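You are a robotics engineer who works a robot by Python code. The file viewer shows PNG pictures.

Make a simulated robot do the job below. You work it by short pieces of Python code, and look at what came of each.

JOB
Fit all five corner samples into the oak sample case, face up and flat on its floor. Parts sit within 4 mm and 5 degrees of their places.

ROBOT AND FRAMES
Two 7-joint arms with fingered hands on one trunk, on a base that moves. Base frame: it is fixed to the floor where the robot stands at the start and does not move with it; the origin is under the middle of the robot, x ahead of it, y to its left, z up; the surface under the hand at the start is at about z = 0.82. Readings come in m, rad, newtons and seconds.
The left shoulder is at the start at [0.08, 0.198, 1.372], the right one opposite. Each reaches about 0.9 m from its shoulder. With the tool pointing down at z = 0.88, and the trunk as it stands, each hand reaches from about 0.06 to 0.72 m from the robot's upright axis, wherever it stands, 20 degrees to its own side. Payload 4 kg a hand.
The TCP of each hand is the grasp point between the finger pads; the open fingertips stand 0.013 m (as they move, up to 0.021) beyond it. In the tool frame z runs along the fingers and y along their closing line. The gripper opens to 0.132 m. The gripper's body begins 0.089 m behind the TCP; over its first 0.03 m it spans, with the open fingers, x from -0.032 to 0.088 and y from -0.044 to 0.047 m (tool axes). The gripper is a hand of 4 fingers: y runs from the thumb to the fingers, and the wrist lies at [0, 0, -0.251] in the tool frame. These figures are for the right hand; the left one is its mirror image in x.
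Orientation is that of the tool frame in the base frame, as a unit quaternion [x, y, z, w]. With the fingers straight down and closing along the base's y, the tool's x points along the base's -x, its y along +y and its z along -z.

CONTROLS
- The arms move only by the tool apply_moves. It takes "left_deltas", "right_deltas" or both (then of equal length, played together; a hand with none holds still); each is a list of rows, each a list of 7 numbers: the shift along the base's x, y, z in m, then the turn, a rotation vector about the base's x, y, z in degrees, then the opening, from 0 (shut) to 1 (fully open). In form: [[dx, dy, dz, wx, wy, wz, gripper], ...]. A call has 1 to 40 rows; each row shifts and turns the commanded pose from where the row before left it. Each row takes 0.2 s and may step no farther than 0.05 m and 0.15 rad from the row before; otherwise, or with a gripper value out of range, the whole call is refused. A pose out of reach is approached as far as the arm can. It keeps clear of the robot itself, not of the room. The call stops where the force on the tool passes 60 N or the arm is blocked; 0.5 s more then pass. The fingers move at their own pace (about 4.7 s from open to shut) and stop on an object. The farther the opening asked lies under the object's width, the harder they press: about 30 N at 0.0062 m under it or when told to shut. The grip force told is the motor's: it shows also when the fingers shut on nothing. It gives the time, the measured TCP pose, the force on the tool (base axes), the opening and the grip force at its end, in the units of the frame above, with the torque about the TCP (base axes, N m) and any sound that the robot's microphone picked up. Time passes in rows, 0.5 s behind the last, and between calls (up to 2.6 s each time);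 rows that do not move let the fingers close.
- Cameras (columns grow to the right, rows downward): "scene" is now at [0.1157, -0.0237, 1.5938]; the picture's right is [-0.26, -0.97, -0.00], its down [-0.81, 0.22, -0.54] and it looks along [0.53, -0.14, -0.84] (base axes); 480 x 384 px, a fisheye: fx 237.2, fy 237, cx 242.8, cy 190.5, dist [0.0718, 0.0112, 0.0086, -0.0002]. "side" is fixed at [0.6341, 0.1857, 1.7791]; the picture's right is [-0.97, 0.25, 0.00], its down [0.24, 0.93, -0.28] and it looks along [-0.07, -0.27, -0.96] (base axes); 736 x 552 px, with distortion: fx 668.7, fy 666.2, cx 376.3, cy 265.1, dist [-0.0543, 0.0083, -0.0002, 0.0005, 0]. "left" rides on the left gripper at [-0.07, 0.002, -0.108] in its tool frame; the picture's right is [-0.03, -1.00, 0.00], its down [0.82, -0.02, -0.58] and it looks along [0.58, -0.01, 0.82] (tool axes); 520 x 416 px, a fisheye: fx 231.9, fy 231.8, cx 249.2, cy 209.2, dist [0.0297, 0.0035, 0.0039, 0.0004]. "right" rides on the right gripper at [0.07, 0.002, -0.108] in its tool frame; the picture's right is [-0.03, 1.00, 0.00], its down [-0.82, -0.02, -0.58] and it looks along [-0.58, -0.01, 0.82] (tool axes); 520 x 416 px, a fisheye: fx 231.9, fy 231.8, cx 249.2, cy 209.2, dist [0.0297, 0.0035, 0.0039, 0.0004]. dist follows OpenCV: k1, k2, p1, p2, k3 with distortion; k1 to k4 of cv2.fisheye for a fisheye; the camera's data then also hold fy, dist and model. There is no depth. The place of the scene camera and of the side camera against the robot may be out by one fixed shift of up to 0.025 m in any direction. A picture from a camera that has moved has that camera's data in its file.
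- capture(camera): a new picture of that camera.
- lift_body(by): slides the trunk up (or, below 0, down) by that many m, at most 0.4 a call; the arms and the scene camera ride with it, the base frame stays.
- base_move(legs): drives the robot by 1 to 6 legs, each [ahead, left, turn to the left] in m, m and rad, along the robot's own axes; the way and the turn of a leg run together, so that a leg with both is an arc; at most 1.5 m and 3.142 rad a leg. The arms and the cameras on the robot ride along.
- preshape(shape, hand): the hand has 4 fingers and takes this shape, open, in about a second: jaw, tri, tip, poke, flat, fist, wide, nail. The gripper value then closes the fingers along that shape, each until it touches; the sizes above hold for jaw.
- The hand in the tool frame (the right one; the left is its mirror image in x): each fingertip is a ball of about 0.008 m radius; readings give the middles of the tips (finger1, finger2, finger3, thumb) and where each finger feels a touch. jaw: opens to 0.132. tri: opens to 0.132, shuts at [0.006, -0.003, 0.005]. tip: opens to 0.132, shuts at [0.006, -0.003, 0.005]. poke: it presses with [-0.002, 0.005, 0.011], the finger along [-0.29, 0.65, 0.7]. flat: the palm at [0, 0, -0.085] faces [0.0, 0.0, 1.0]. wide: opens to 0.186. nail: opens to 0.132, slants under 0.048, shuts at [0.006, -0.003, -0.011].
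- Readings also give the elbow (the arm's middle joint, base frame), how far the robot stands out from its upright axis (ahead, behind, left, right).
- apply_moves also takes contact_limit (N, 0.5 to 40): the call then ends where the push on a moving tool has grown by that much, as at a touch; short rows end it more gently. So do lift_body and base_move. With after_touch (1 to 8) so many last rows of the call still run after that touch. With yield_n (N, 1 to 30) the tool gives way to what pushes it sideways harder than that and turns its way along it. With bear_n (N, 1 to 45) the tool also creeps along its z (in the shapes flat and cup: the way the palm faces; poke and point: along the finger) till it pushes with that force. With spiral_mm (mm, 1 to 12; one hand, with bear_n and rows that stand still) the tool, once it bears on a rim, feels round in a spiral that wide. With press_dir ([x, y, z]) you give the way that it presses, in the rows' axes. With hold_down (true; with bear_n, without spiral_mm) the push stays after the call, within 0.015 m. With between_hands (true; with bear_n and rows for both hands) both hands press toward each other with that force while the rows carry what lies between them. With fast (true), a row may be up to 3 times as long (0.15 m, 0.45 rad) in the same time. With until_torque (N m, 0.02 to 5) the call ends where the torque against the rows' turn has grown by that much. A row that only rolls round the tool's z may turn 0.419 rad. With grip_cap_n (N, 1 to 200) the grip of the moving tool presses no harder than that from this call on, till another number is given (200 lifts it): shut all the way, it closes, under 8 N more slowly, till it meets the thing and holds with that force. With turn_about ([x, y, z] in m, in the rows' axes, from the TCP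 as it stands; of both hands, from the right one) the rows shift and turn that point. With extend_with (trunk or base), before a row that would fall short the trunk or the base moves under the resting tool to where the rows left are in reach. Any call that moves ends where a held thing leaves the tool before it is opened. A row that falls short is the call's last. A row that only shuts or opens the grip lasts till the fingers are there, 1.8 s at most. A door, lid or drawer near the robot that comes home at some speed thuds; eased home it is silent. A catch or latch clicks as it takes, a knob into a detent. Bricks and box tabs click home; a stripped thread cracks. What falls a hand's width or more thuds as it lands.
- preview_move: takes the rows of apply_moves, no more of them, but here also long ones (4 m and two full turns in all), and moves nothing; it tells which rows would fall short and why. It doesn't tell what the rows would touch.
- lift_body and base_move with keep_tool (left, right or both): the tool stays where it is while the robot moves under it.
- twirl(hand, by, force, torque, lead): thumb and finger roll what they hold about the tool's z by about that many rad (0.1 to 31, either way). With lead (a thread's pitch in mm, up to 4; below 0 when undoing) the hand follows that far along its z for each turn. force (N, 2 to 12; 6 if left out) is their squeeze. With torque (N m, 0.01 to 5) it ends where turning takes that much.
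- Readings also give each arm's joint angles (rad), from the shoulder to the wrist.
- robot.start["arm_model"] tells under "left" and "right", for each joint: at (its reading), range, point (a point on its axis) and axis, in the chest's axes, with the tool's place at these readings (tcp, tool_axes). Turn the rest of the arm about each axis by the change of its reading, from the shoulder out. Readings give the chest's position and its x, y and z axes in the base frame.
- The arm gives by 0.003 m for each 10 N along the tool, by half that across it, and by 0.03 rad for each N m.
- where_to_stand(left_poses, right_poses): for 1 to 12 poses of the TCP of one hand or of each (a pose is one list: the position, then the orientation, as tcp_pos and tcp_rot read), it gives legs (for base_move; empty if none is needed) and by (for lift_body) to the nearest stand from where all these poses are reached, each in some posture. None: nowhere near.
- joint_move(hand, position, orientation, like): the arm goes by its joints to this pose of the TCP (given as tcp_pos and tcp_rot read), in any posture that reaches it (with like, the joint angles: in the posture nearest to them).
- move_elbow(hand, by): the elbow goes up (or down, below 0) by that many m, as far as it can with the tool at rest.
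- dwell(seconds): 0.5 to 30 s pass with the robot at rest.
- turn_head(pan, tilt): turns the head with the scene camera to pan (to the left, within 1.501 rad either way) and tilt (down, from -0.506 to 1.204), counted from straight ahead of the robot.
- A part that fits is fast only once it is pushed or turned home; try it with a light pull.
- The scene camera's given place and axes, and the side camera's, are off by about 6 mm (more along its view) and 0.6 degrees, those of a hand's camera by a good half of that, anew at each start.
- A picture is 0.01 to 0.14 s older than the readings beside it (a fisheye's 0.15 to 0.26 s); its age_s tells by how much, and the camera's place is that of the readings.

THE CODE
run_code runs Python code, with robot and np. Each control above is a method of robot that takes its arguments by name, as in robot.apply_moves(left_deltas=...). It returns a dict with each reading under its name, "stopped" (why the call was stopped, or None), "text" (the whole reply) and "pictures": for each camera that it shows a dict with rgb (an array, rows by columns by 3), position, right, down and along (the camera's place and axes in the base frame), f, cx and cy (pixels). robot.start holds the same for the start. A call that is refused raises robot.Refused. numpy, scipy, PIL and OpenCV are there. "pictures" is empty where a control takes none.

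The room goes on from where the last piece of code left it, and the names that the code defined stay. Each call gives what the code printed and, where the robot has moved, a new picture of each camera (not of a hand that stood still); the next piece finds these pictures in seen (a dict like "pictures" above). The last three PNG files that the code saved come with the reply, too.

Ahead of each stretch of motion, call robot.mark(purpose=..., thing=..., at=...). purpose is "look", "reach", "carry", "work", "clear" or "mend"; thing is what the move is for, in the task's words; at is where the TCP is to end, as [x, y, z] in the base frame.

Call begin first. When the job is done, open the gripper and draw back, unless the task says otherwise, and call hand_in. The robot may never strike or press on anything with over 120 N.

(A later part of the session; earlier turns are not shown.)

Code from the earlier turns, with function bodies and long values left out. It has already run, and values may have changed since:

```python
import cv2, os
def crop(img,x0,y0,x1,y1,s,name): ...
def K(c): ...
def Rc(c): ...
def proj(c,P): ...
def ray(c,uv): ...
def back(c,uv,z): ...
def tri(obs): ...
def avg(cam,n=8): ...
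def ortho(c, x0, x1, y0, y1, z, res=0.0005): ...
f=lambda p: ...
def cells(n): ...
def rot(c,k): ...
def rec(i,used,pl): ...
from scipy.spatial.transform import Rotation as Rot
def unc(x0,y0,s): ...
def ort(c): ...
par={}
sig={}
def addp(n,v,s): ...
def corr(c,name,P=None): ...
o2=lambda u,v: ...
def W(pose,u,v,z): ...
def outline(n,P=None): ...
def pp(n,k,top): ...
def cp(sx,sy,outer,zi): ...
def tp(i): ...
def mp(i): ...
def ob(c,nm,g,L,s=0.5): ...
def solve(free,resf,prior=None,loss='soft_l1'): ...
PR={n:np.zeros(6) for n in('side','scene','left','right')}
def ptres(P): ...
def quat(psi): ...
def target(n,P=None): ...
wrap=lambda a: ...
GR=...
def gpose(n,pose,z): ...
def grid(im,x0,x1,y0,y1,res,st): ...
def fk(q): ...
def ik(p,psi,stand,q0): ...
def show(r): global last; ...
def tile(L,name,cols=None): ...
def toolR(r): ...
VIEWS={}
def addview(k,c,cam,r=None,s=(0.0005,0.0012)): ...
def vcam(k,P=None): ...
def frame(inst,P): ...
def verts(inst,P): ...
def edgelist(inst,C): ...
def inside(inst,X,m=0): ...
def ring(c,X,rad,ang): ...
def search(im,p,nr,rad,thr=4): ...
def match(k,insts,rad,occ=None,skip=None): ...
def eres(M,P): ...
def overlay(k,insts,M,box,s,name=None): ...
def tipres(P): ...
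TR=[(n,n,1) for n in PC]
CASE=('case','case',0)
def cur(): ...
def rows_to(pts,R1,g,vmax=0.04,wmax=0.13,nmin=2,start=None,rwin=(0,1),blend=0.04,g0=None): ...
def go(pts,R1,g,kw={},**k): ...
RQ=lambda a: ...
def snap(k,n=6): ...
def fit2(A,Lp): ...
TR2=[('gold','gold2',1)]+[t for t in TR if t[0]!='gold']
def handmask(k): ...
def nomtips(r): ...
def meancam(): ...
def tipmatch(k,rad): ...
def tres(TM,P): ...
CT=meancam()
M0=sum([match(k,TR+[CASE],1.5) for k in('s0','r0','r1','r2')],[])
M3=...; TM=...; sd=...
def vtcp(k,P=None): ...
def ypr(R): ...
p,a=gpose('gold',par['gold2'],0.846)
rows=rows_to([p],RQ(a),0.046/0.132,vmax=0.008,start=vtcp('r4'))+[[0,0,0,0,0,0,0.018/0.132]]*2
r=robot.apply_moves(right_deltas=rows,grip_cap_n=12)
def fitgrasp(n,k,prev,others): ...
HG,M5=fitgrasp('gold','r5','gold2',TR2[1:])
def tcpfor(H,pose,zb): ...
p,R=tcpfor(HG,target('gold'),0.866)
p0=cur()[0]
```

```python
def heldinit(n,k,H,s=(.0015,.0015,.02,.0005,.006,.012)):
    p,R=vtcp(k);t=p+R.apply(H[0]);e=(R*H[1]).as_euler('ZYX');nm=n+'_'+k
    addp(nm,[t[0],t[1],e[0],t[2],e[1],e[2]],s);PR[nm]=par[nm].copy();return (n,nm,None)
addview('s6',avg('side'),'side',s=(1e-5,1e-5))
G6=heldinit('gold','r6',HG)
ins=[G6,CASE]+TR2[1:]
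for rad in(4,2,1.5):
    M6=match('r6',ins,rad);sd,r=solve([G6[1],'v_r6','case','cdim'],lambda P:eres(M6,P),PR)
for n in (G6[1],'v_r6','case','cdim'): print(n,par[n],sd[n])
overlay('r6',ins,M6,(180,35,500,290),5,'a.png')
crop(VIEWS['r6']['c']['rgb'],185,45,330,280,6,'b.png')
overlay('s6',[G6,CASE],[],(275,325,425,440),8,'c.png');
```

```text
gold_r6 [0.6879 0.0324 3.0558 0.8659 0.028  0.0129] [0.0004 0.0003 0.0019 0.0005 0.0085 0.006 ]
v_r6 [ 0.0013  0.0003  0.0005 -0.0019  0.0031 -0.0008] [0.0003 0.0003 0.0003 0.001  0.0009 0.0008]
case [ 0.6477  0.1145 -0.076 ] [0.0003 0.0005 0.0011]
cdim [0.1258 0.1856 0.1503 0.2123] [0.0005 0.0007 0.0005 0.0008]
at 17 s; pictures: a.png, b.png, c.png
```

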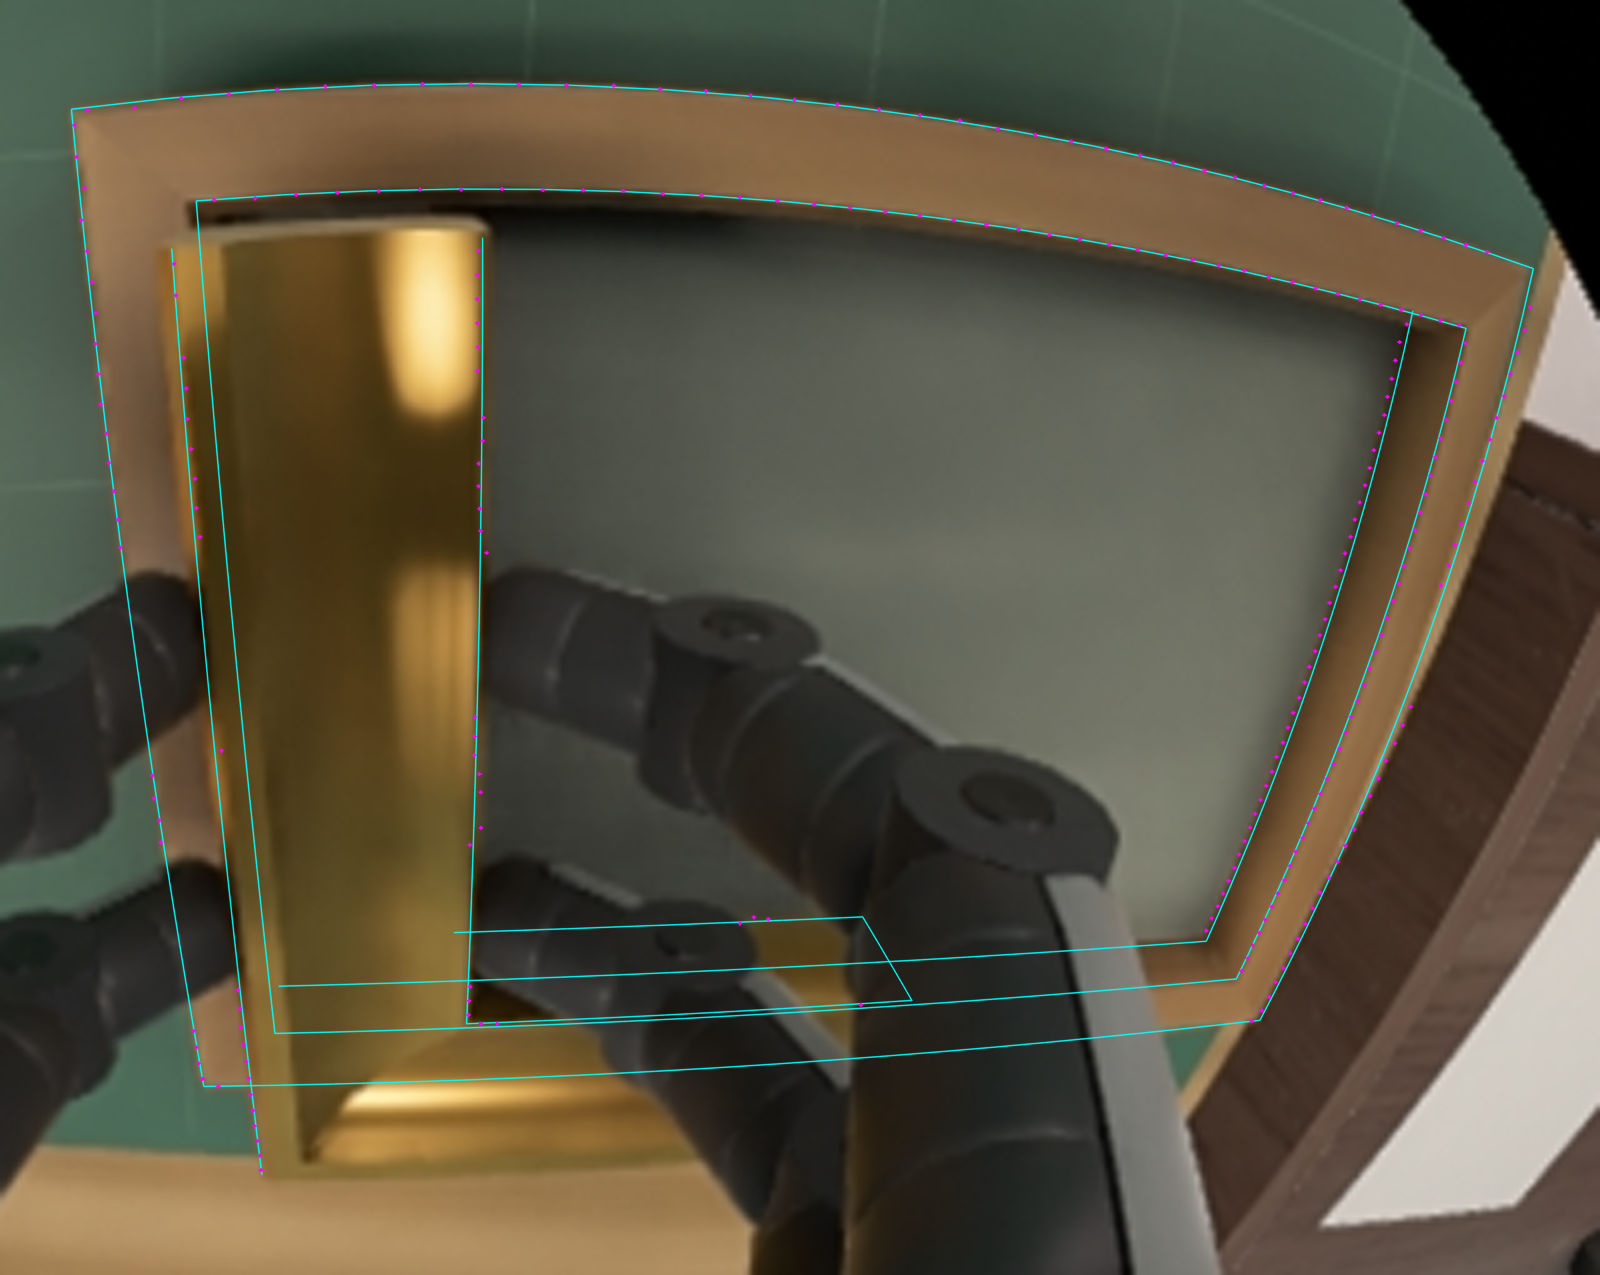

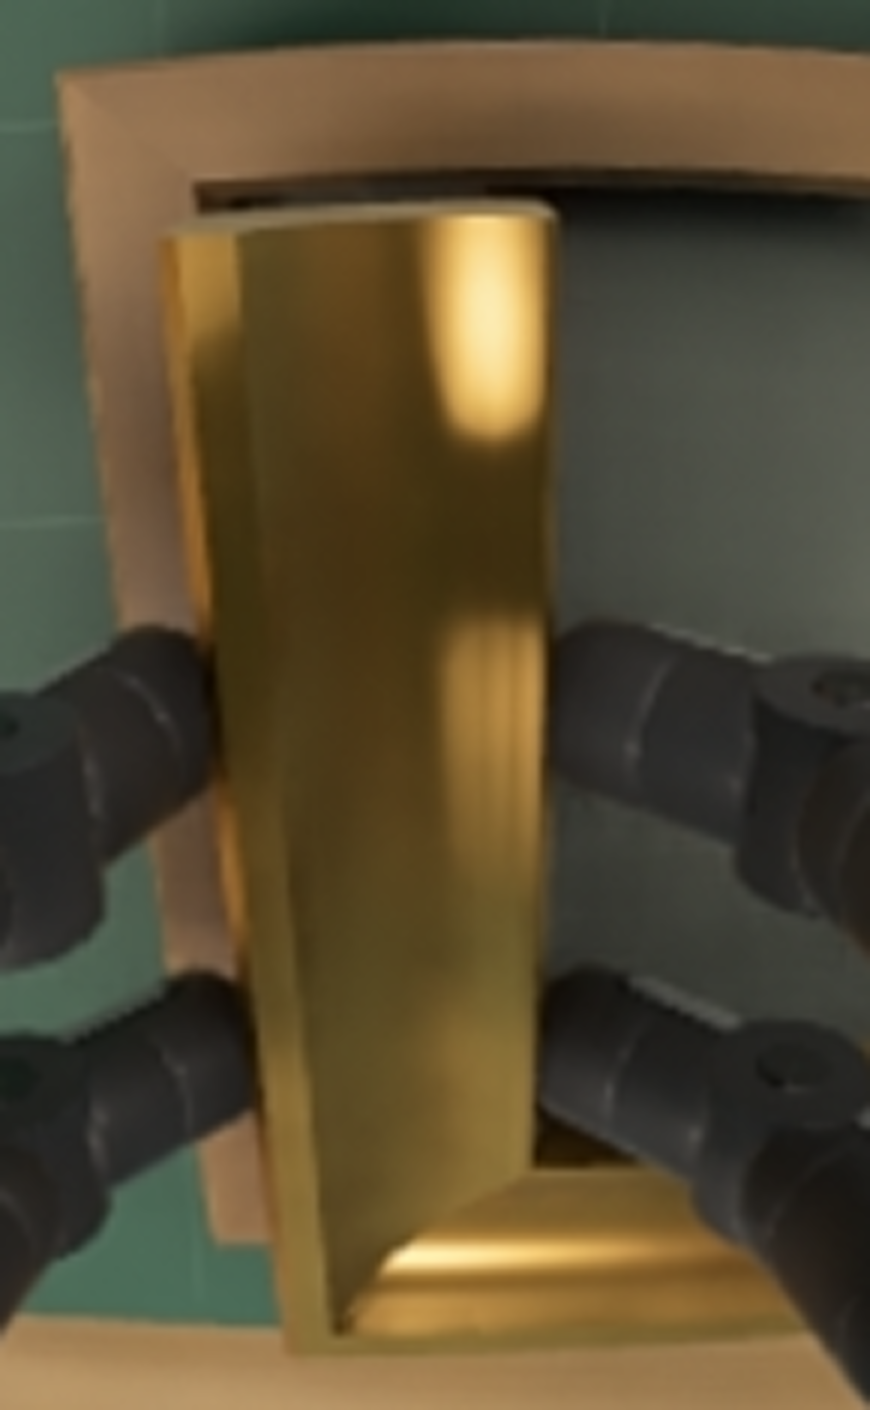

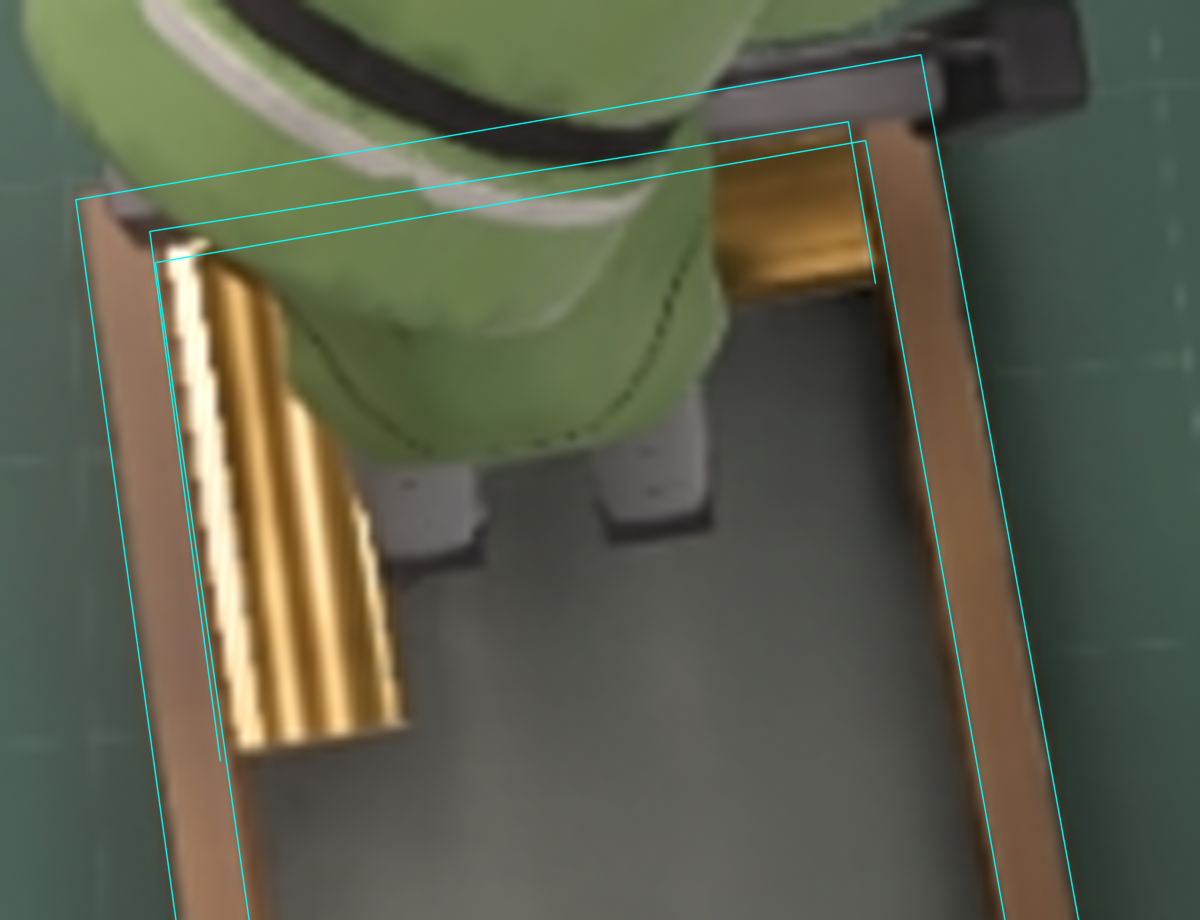

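```python
MP=[]
def mpt(k,inst,g,L,s=0.3):
    for key,u,v in L: MP.append((k,inst,key,g(u,v),s))
def mres(P,ks=None):
    R=[(proj(vcam(k,P),verts(inst,P)[key])[0]-uv)/s for k,inst,key,uv,s in MP if ks is None or k in ks]
    return np.concatenate(R) if R else np.zeros(0)
mpt('r6',G6,unc(185,45,6),[(('LO',1),161,238),(('LI',1),560,214),(('O',1),287,1354),(('I',1),535,1166)])
mpt('r6',CASE,unc(185,45,6),[((-1,-1,0,2),192,182),((-1,-1,1,2),56,72),((1,-1,1,2),212,1243)])
mpt('s6',G6,unc(275,325,8),[(('SO',1),236,753),(('SI',1),411,724),(('O',1),162,246)],0.4)
G5=('gold','gold_g',1)
mpt('r5',G5,unc(130,40,4),[(('LO',1),325,178),(('LI',1),592,163),(('O',1),417,926),(('I',1),579,800)])
def cres(P):
    d=P['cdim'];p=P['pd'][0];return np.array([(d[2]-d[0]-d[3]+d[1])/1e-4,(d[1]-d[0]-2*p)/2e-4])
def inhand(inst,k,P):
    p,R=vtcp(k,P);t,Rp=frame(inst,P);u,v,_=GR[inst[0]];Rh=R.inv()*Rot.from_matrix(Rp);return R.inv().apply(t-p),Rh,R.inv().apply(t+Rp@[u,v,0.015]-p)
def hres(i1,k1,i2,k2,P):
    a=inhand(i1,k1,P);b=inhand(i2,k2,P);return np.r_[(a[2]-b[2])/0.0003,(a[1]*b[1].inv()).as_rotvec()/[0.02,0.006,0.004]]
nog=lambda inst,a,b: inst[0]=='gold' and a[1]+b[1]==2
sig[G6[1]][:]=[.005,.005,.05,.003,.03,.03]
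CT=meancam()
for it in range(2):
    MA=sum([match(k,TR+[CASE],1.5,skip=nog) for k in('s0','r0','r1','r2')],[]) if it else [m for m in M0 if not nog(*m[1:4])]
    MA+=match('r3',TR2+[CASE],1.5,skip=nog)+match('r4',TR2,1.5,skip=nog)+match('r5',[G5]+TR2[1:],1.5,skip=nog)+match('r6',ins,2,skip=nog)
    sd,r=solve([n for n in par if n not in('left','scene','tray','mat')],lambda P:np.r_[tres(TM,P),eres(MA,P),mres(P),cres(P),hres(G5,'r5',G6,'r6',P)],PR)
for n in sd: print(n,par[n],sd[n])
print(mres(par).round(1))
def incase(pose):
    c=par['case'];d=Rot.from_euler('z',-c[2]).apply([pose[0]-c[0],pose[1]-c[1],0]);return np.array([d[0]*1000,d[1]*1000,np.degrees(wrap(pose[2]-c[2]))]).round(2)
print(incase(par[G6[1]]),incase(target('gold')))
overlay('r6',ins,MA,(180,35,500,290),5,'a.png');overlay('s6',[G6,CASE],[],(275,325,425,510),6,'c.png');
```

```text
side [ 0.0058 -0.0161 -0.0038 -0.0012  0.0012 -0.0006] [0.0021 0.0019 0.0014 0.0019 0.0021 0.001 ]
right [-0.0009  0.001   0.0038  0.0012  0.0001 -0.0038] [0.0001 0.0001 0.0002 0.0008 0.0008 0.0006]
case [ 0.6468  0.1119 -0.0757] [0.0005 0.0006 0.0011]
cdim [0.1243 0.1846 0.1487 0.209 ] [0.0003 0.0004 0.0003 0.0004]
z [0.8218 0.8271 0.8533 0.8404 0.8307] [0.0005 0.0004 0.0004 0.0005 0.05  ]
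pd [0.0302 0.0283 0.018  0.0185] [0.     0.0001 0.05   0.05  ]
white [ 0.5745 -0.1877 -0.6809] [0.0003 0.0003 0.0014]
gold [ 0.6321 -0.3498 -2.5083] [0.0003 0.0003 0.0025]
black [ 0.8364 -0.3532  2.3875] [0.0005 0.0003 0.0019]
red [ 0.7757 -0.122  -1.3373] [0.0005 0.0004 0.0031]
blue [ 0.7283 -0.4297  3.1587] [0.0004 0.0003 0.0025]
v_s0 [ 0.  0.  0. -0.  0. -0.] [0. 0. 0. 0. 0. 0.]
v_r0 [-0.0001  0.0006 -0.0001  0.      0.0015 -0.0003] [0.0004 0.0004 0.0004 0.0009 0.0008 0.0006]
v_r1 [ 0.0002 -0.0013 -0.001   0.0003  0.0004 -0.0007] [0.0003 0.0004 0.0003 0.001  0.0007 0.0006]
v_r2 [-0.0005  0.0004  0.0005 -0.0014 -0.0001  0.0002] [0.0003 0.0003 0.0003 0.001  0.0007 0.0006]
h_white [0.0184 0.0185] [0.0001 0.0002]
h_gold [0.0202 0.0191] [0.0003 0.0003]
h_black [0.0188 0.0166] [0.0003 0.0001]
h_red [0.0157 0.0161] [0.0002 0.0008]
h_blue [0.0187 0.0185] [0.0002 0.0001]
v_r3 [-0.      0.0006  0.0001  0.0028 -0.0012 -0.0005] [0.0003 0.0003 0.0003 0.0011 0.0008 0.0007]
gold2 [ 0.6551 -0.4323 -2.4803] [0.0004 0.0004 0.0032]
v_r4 [ 0.0008 -0.001  -0.0005 -0.0003  0.0027  0.002 ] [0.0004 0.0003 0.0003 0.001  0.0012 0.0007]
ball [0.0077] [0.0001]
v_r5 [ 0.      0.0001  0.0001 -0.0013 -0.0008  0.0013] [0.0003 0.0003 0.0003 0.001  0.0009 0.0007]
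gold_g [ 0.655  -0.4309 -2.4573] [0.0003 0.0003 0.0022]
v_r6 [ 0.0003  0.0001  0.001  -0.0006  0.0004 -0.002 ] [0.0005 0.0003 0.0004 0.0009 0.0007 0.0007]
v_s6 [-0. -0. -0.  0. -0.  0.] [0. 0. 0. 0. 0. 0.]
gold_r6 [ 0.6858  0.0326  3.0639  0.8665 -0.0077 -0.0098] [0.0005 0.0005 0.0019 0.0005 0.0043 0.007 ]
[-0.3 -2.5 -1.   0.8  0.8  0.2  2.5  0.6  1.1  0.4 -0.8 -0.7  0.9  0.4
 -2.   0.4 -3.4  0.5 -2.  -5.7  1.  -0.5 -1.   1.  -2.6  0.   1.6 -0.9]
[ 44.94 -76.14 179.88] [  45.35  -75.58 -180.  ]
at 17 s; pictures: a.png, c.png
```

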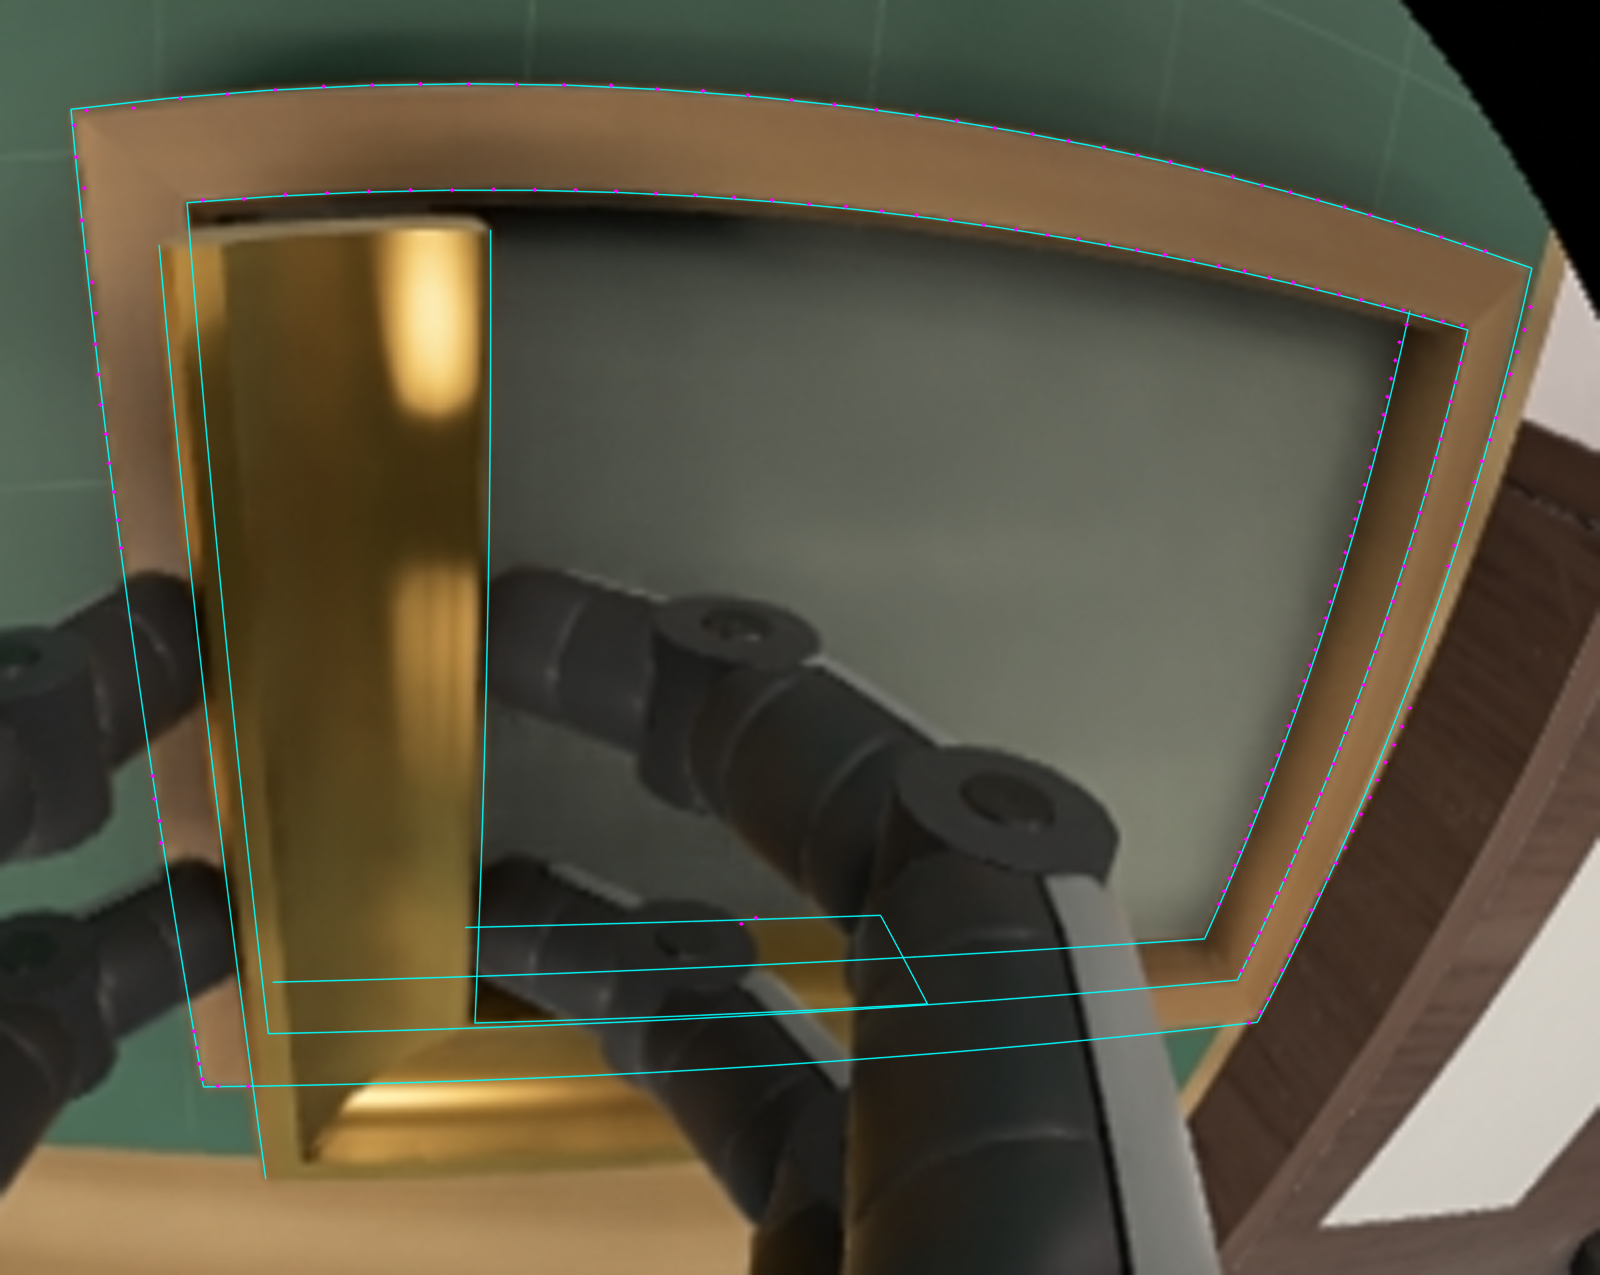

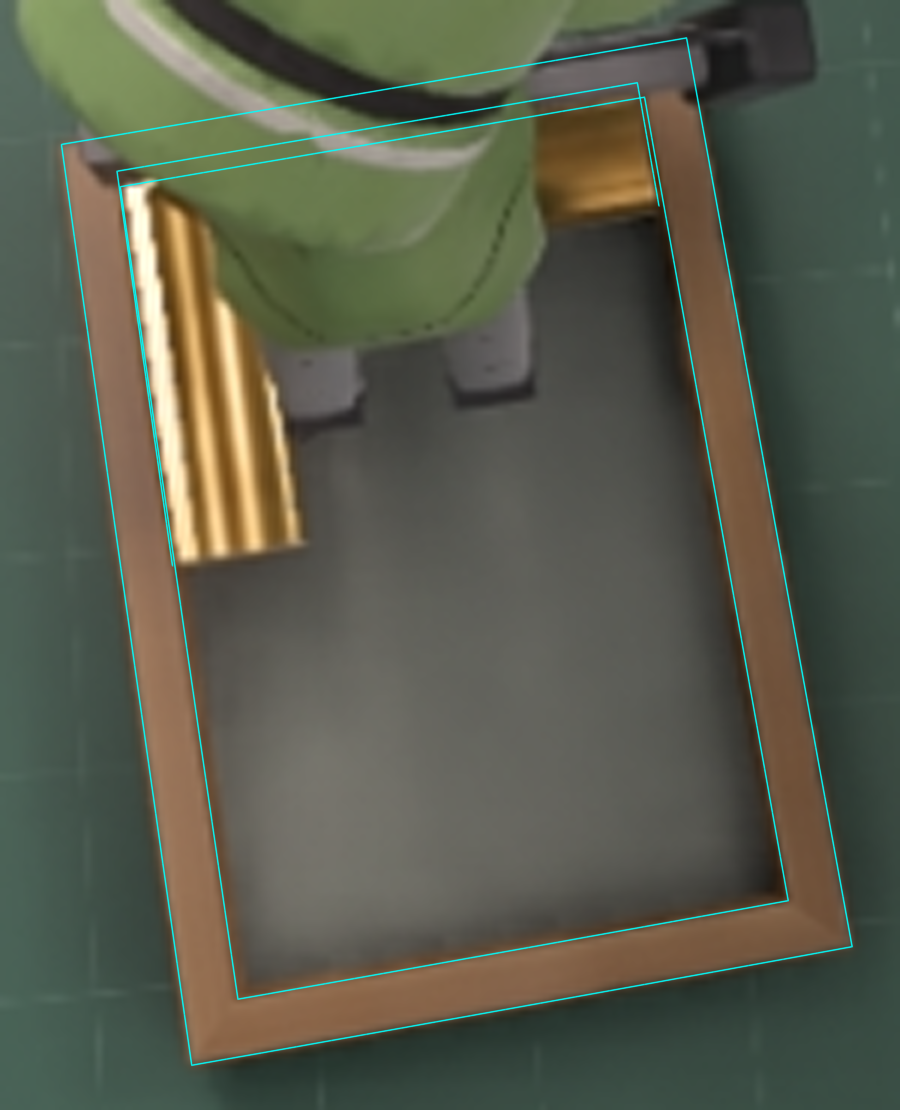

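```python
OFF={'gold':(1.3,-1.3),'white':(-1.3,1.3),'black':(-0.5,0),'red':(0.45,-0.5),'blue':(0.1,0.4)}
def goal(n):
    t=target(n);d=W([0,0,par['case'][2]],OFF[n][0]/1e3,OFF[n][1]/1e3,0);return t+d
def lower(inst,k,ztcp,g,lim=3):
    H=inhand(inst,k,par);p,R=tcpfor(H,goal(inst[0]),0.85);p[2]=ztcp;s=vtcp(k)
    print('from',s[0],ypr(s[1]),'to',p,ypr(R))
    return go([[p[0],p[1],s[0][2]-0.005],p],R,g,kw=dict(contact_limit=lim),vmax=0.005,rwin=(0,0.35),blend=0.002,start=s)
par[G6[1]][4:]*=0.3
lower(G6,'r6',0.8668,0.018/0.132)
snap('r7')
G7=heldinit('gold','r7',inhand(G6,'r6',par))
for rad in(4,2):
    M7=match('r7',[CASE],rad,occ=[CASE,G7]);solve(['v_r7'],lambda P:eres(M7,P),PR)
G7=heldinit('gold','r7',inhand(G6,'r6',par));print(vtcp('r7')[0],incase(par[G7[1]]),par[G7[1]])
overlay('r7',[CASE,G7],M7,(170,35,510,300),4.5,'a.png');
```

```text
from [0.6408 0.0362 0.8855] [-5.39 -0.1  -0.18] to [0.6424 0.0353 0.8668] [-5.27 -0.23 -0.35]
t 18.6 stop None pos [0.6433 0.0359 0.8674] ypr [-5.39 -0.12 -0.11] F [0.8, -0.1, -0.2] M [0.0, 0.0, -0.02] w 0.028 g 12.2
  tips [[0.0182, 0.0182, 0.0047], [-0.0179, 0.0183, 0.004], [-0.0183, -0.0204, 0.0056], [0.0189, -0.0205, 0.0041]]
cam in tool [ 0.071   0.0031 -0.1089]
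[0.6426 0.0357 0.8688] [ 46.75 -76.46 179.92] [ 0.6876  0.0321  3.0645  0.8498 -0.0025 -0.0042]
at 19 s; pictures: scene, right, side, a.png
```

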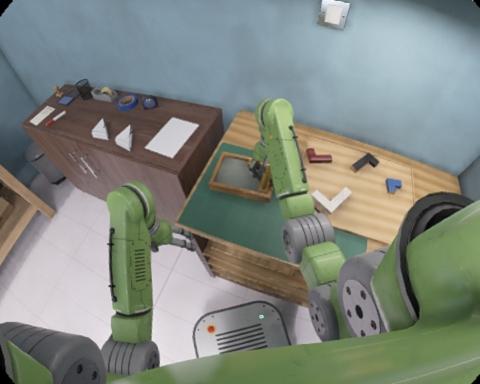

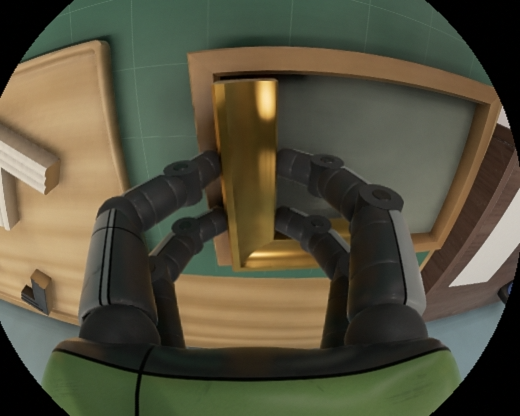

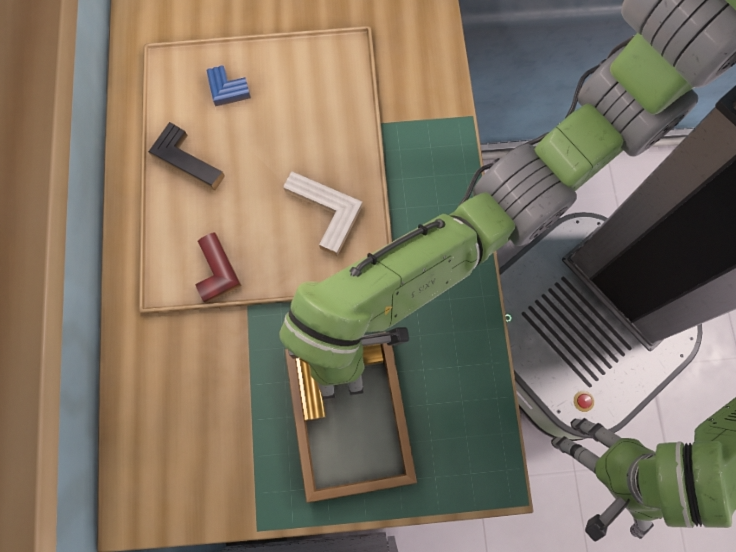

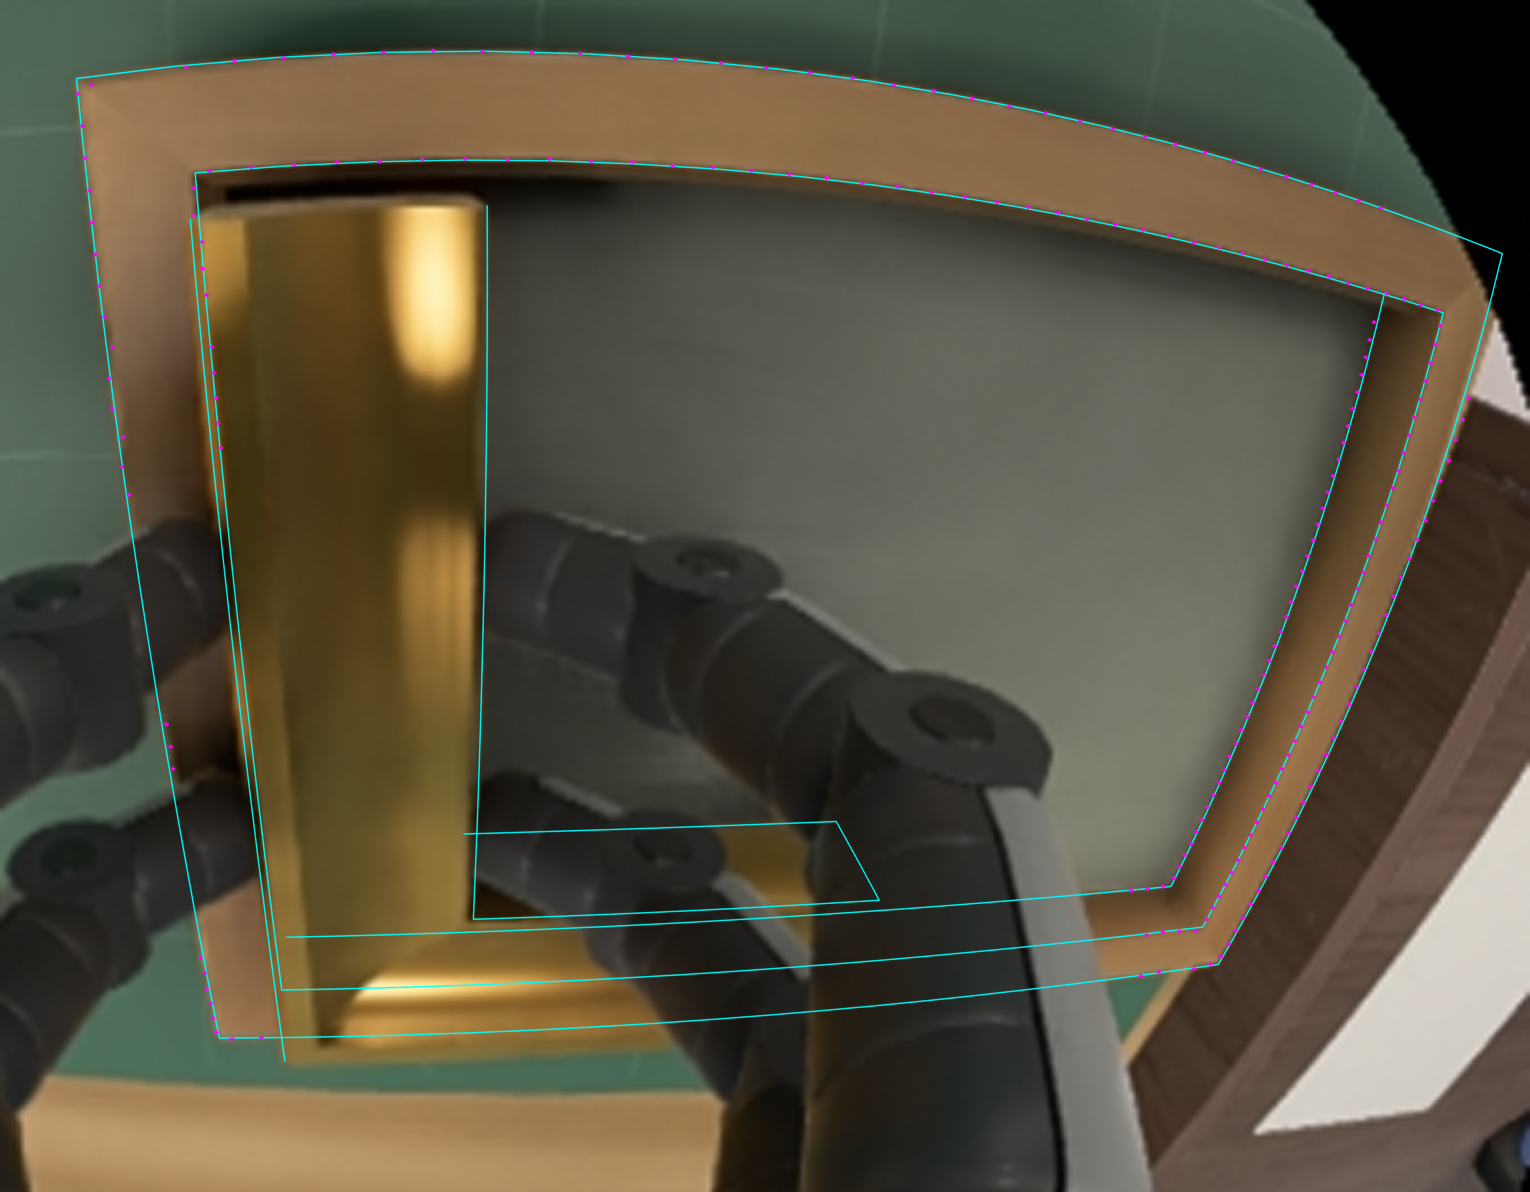

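```python
g=0.018/0.132
r=robot.apply_moves(right_deltas=[[0,-0.0001,-0.001,0,0,0,g]]*4,contact_limit=2);show(r);print(r.get('right_touch'))
p0=cur()[0]
robot.mark(purpose='clear',thing='gold corner sample',at=[float(p0[0]),float(p0[1]),0.905])
g=0.044/0.132
r=robot.apply_moves(right_deltas=[[0,0,0,0,0,0,0.034/0.132]]+[[0,0,dz,0,0,0,g] for dz in(0.004,0.012,0.016,0.008)]);show(r)
snap('r8');addview('s8',avg('side'),'side',s=(1e-5,1e-5))
addp('gold_c',goal('gold'),[.003,.003,.03]);GC=('gold','gold_c',3)
for rad in(4,2):
    M8=match('r8',[CASE,GC],rad,skip=nog);solve(['v_r8'],lambda P:eres([m for m in M8 if m[1]==CASE],P),PR)
overlay('r8',[CASE,GC],M8,(180,35,490,280),5,'a.png');overlay('s8',[CASE,GC],[],(275,325,425,510),6,'c.png');
```

```text
t 19.6 stop stopped in row 3 (right hand): the force on the tool changed by as much as was asked; the commanded pose now lies on the row's line, as far along as the tool got pos [0.6415 0.0361 0.8681] ypr [-5.5  -0.12 -0.11] F [-0.5, -0.9, -0.5] M [-0.03, -0.03, 0.01] w 0.0281 g 12.1
  tips [[0.0182, 0.0182, 0.0047], [-0.0179, 0.0183, 0.004], [-0.0181, -0.0212, 0.0045], [0.0189, -0.0205, 0.0041]]
[[0.0178, 0.0141, 0.0044], [-0.0182, 0.0136, 0.0046], [-0.0173, -0.016, 0.0055], [0.0191, -0.0152, 0.0044]]
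t 21.5 stop None pos [0.6421 0.0343 0.9071] ypr [-5.5  -0.12 -0.11] F [0.0, -0.5, 0.4] M [-0.01, -0.04, 0.0] w 0.0432 g 0.1
  tips [[0.0171, 0.0294, 0.0057], [-0.0178, 0.0303, 0.0049], [-0.0184, -0.0297, 0.0061], [0.0184, -0.0292, 0.0051]]
cam in tool [ 0.0692  0.0017 -0.1094]
at 22 s; pictures: scene, right, side, a.png, c.png
```

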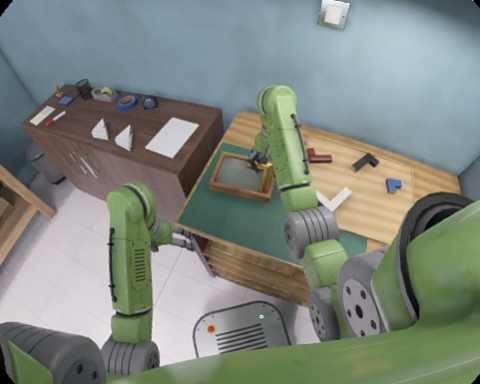

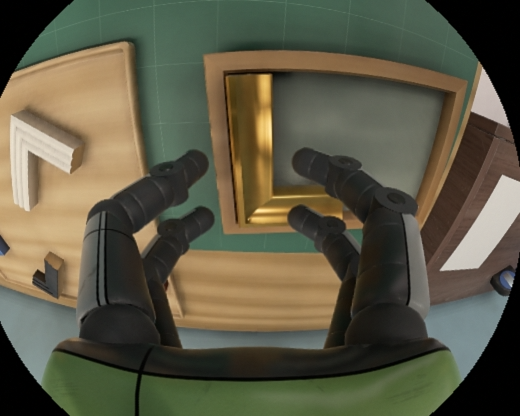

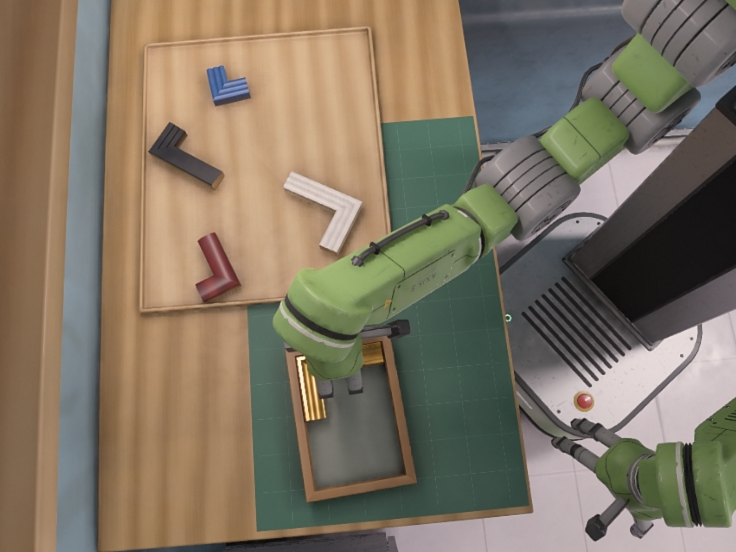

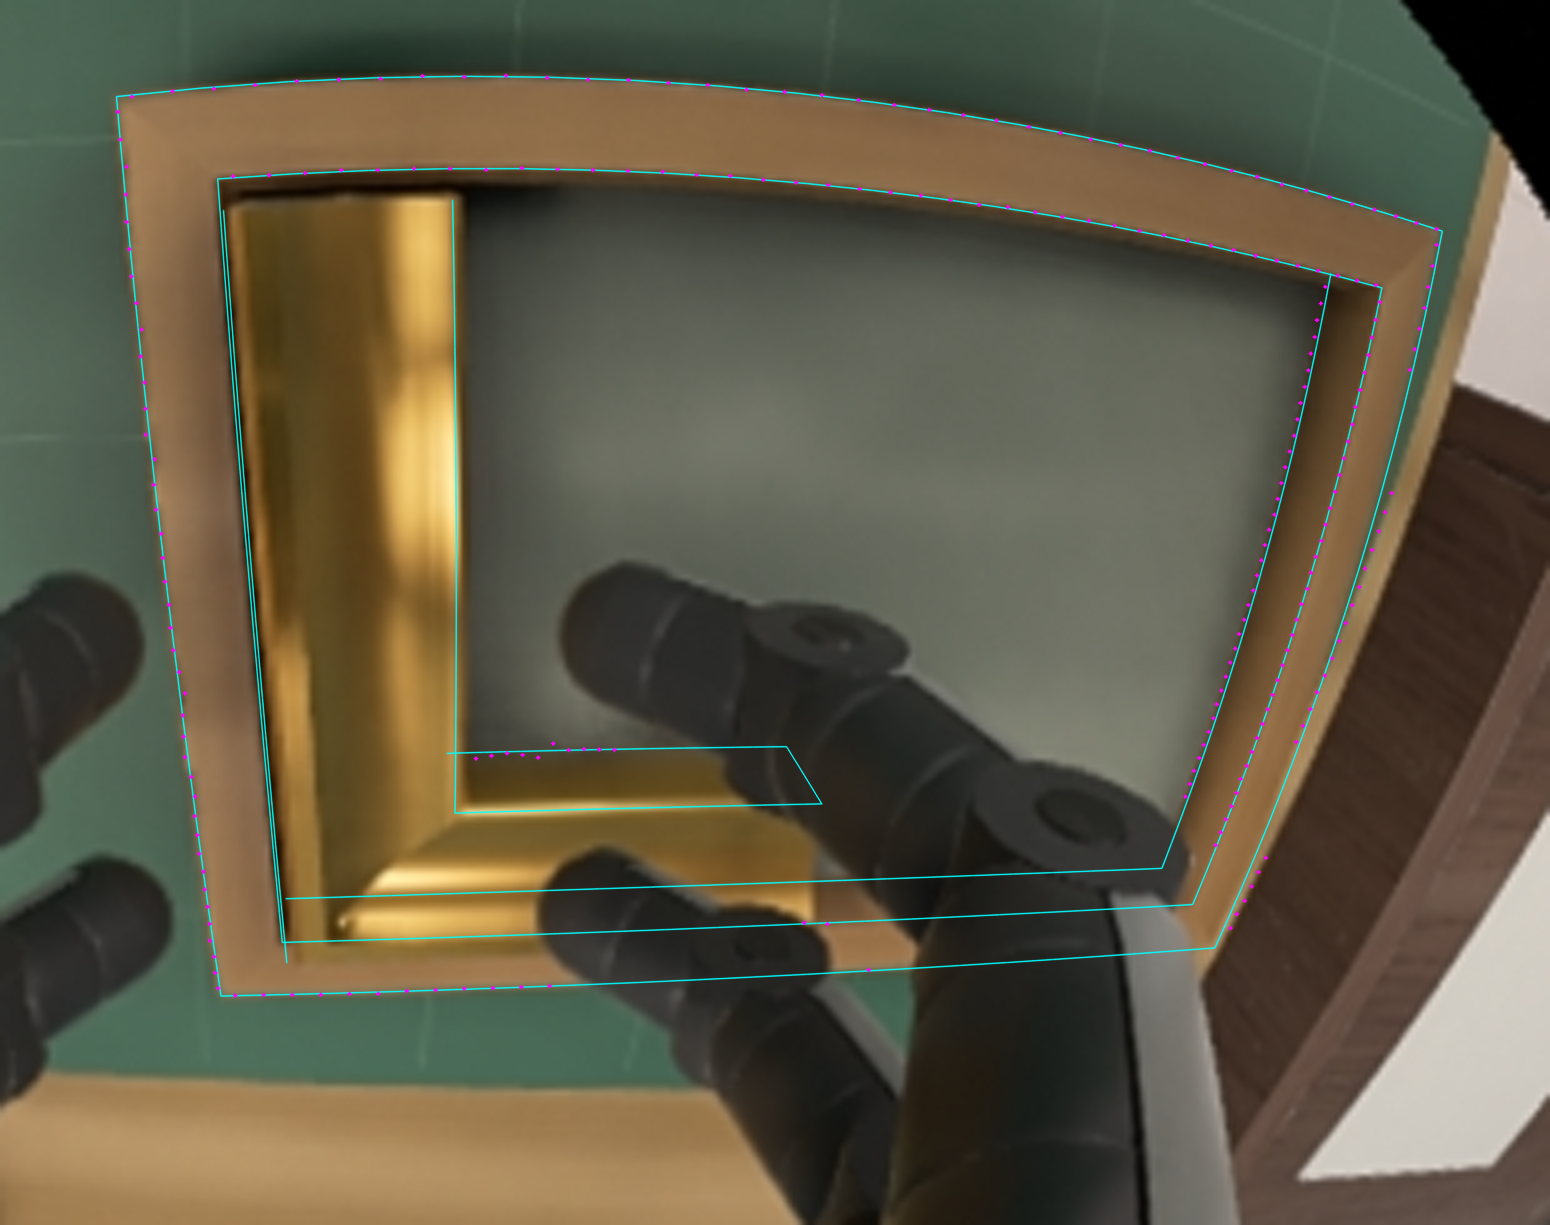

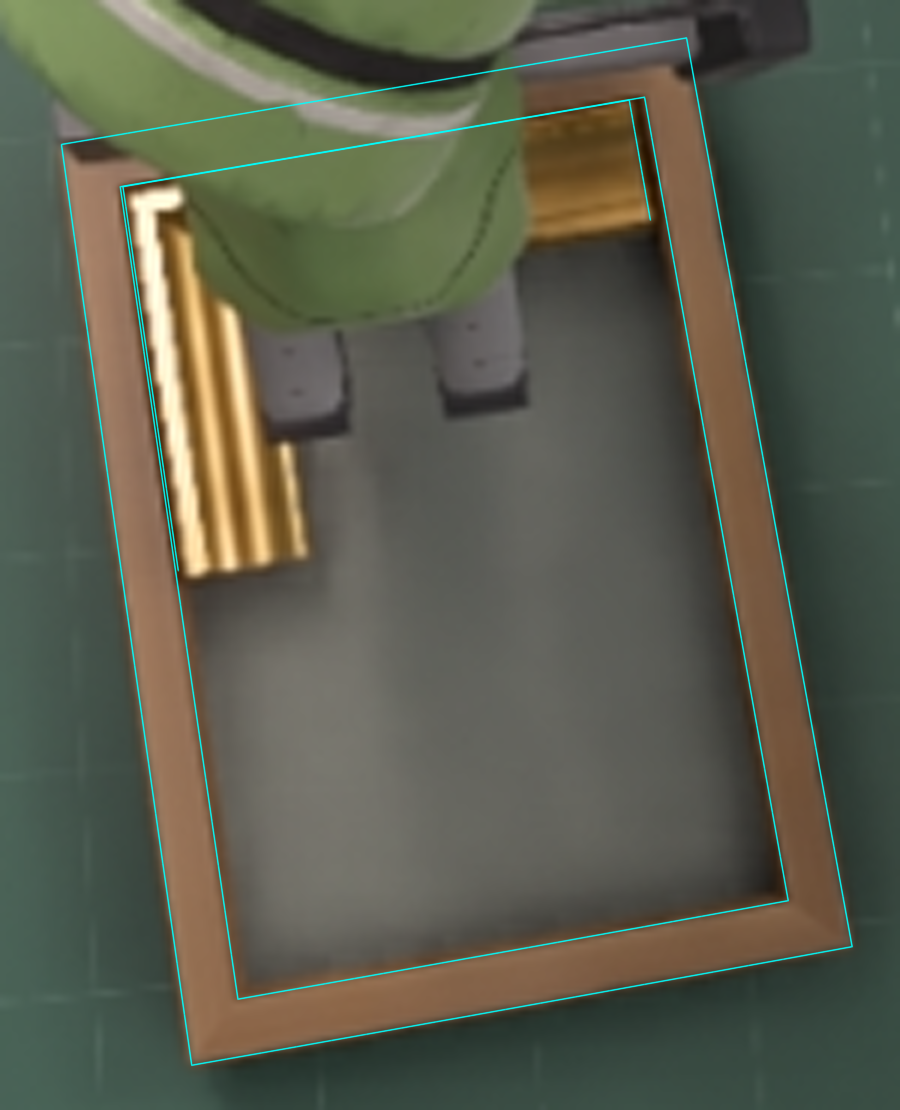

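```python
mpt('r8',GC,unc(180,35,5),[(('LO',1),229,206),(('LI',1),464,194),(('I',1),465,809),(('O',1),294,962)])
mpt('s8',GC,unc(275,325,6),[(('SO',1),185,578),(('SI',1),313,557),(('O',1),128,192),(('LI',1),653,222)],0.4)
GR['white']=(0.045,0,0)
def reach(n,k,insts,g=0.044/0.132,z=0.868):
    p,a=gpose(n,par[n],z);p0=cur()[0]
    robot.mark(purpose='reach',thing=n+' corner sample',at=[float(p[0]),float(p[1]),0.846])
    go([[p[0],p[1],max(p0[2],0.905)],p],RQ(a),g,rwin=(0,0.93),blend=0.07)
    snap(k);M=match(k,insts,3);overlay(k,insts,M,(100,20,420,340),3.5,'a.png')
REST=TR2[1:]
reach('white','r9',REST+[CASE])
addview('s9',avg('side'),'side',s=(1e-5,1e-5))
solve(['gold_c'],lambda P:mres(P,('r8','s8')));print(incase(par['gold_c']))
crop(VIEWS['s9']['c']['rgb'],275,325,425,510,6,'c.png')
```

```text
t 23.9 stop None pos [ 0.6089 -0.2135  0.8711] ypr [-38.9    0.14  -0.29] F [0.6, 0.0, 0.5] M [0.02, -0.02, 0.01] w 0.0432 g 0.0
  tips [[0.0171, 0.0294, 0.0057], [-0.0178, 0.0303, 0.0049], [-0.0184, -0.0297, 0.0061], [0.0184, -0.0292, 0.0051]]
cam in tool [ 0.0689  0.0038 -0.1079]
[  46.08  -75.24 -179.65]
at 24 s; pictures: scene, right, side, a.png, c.png
```

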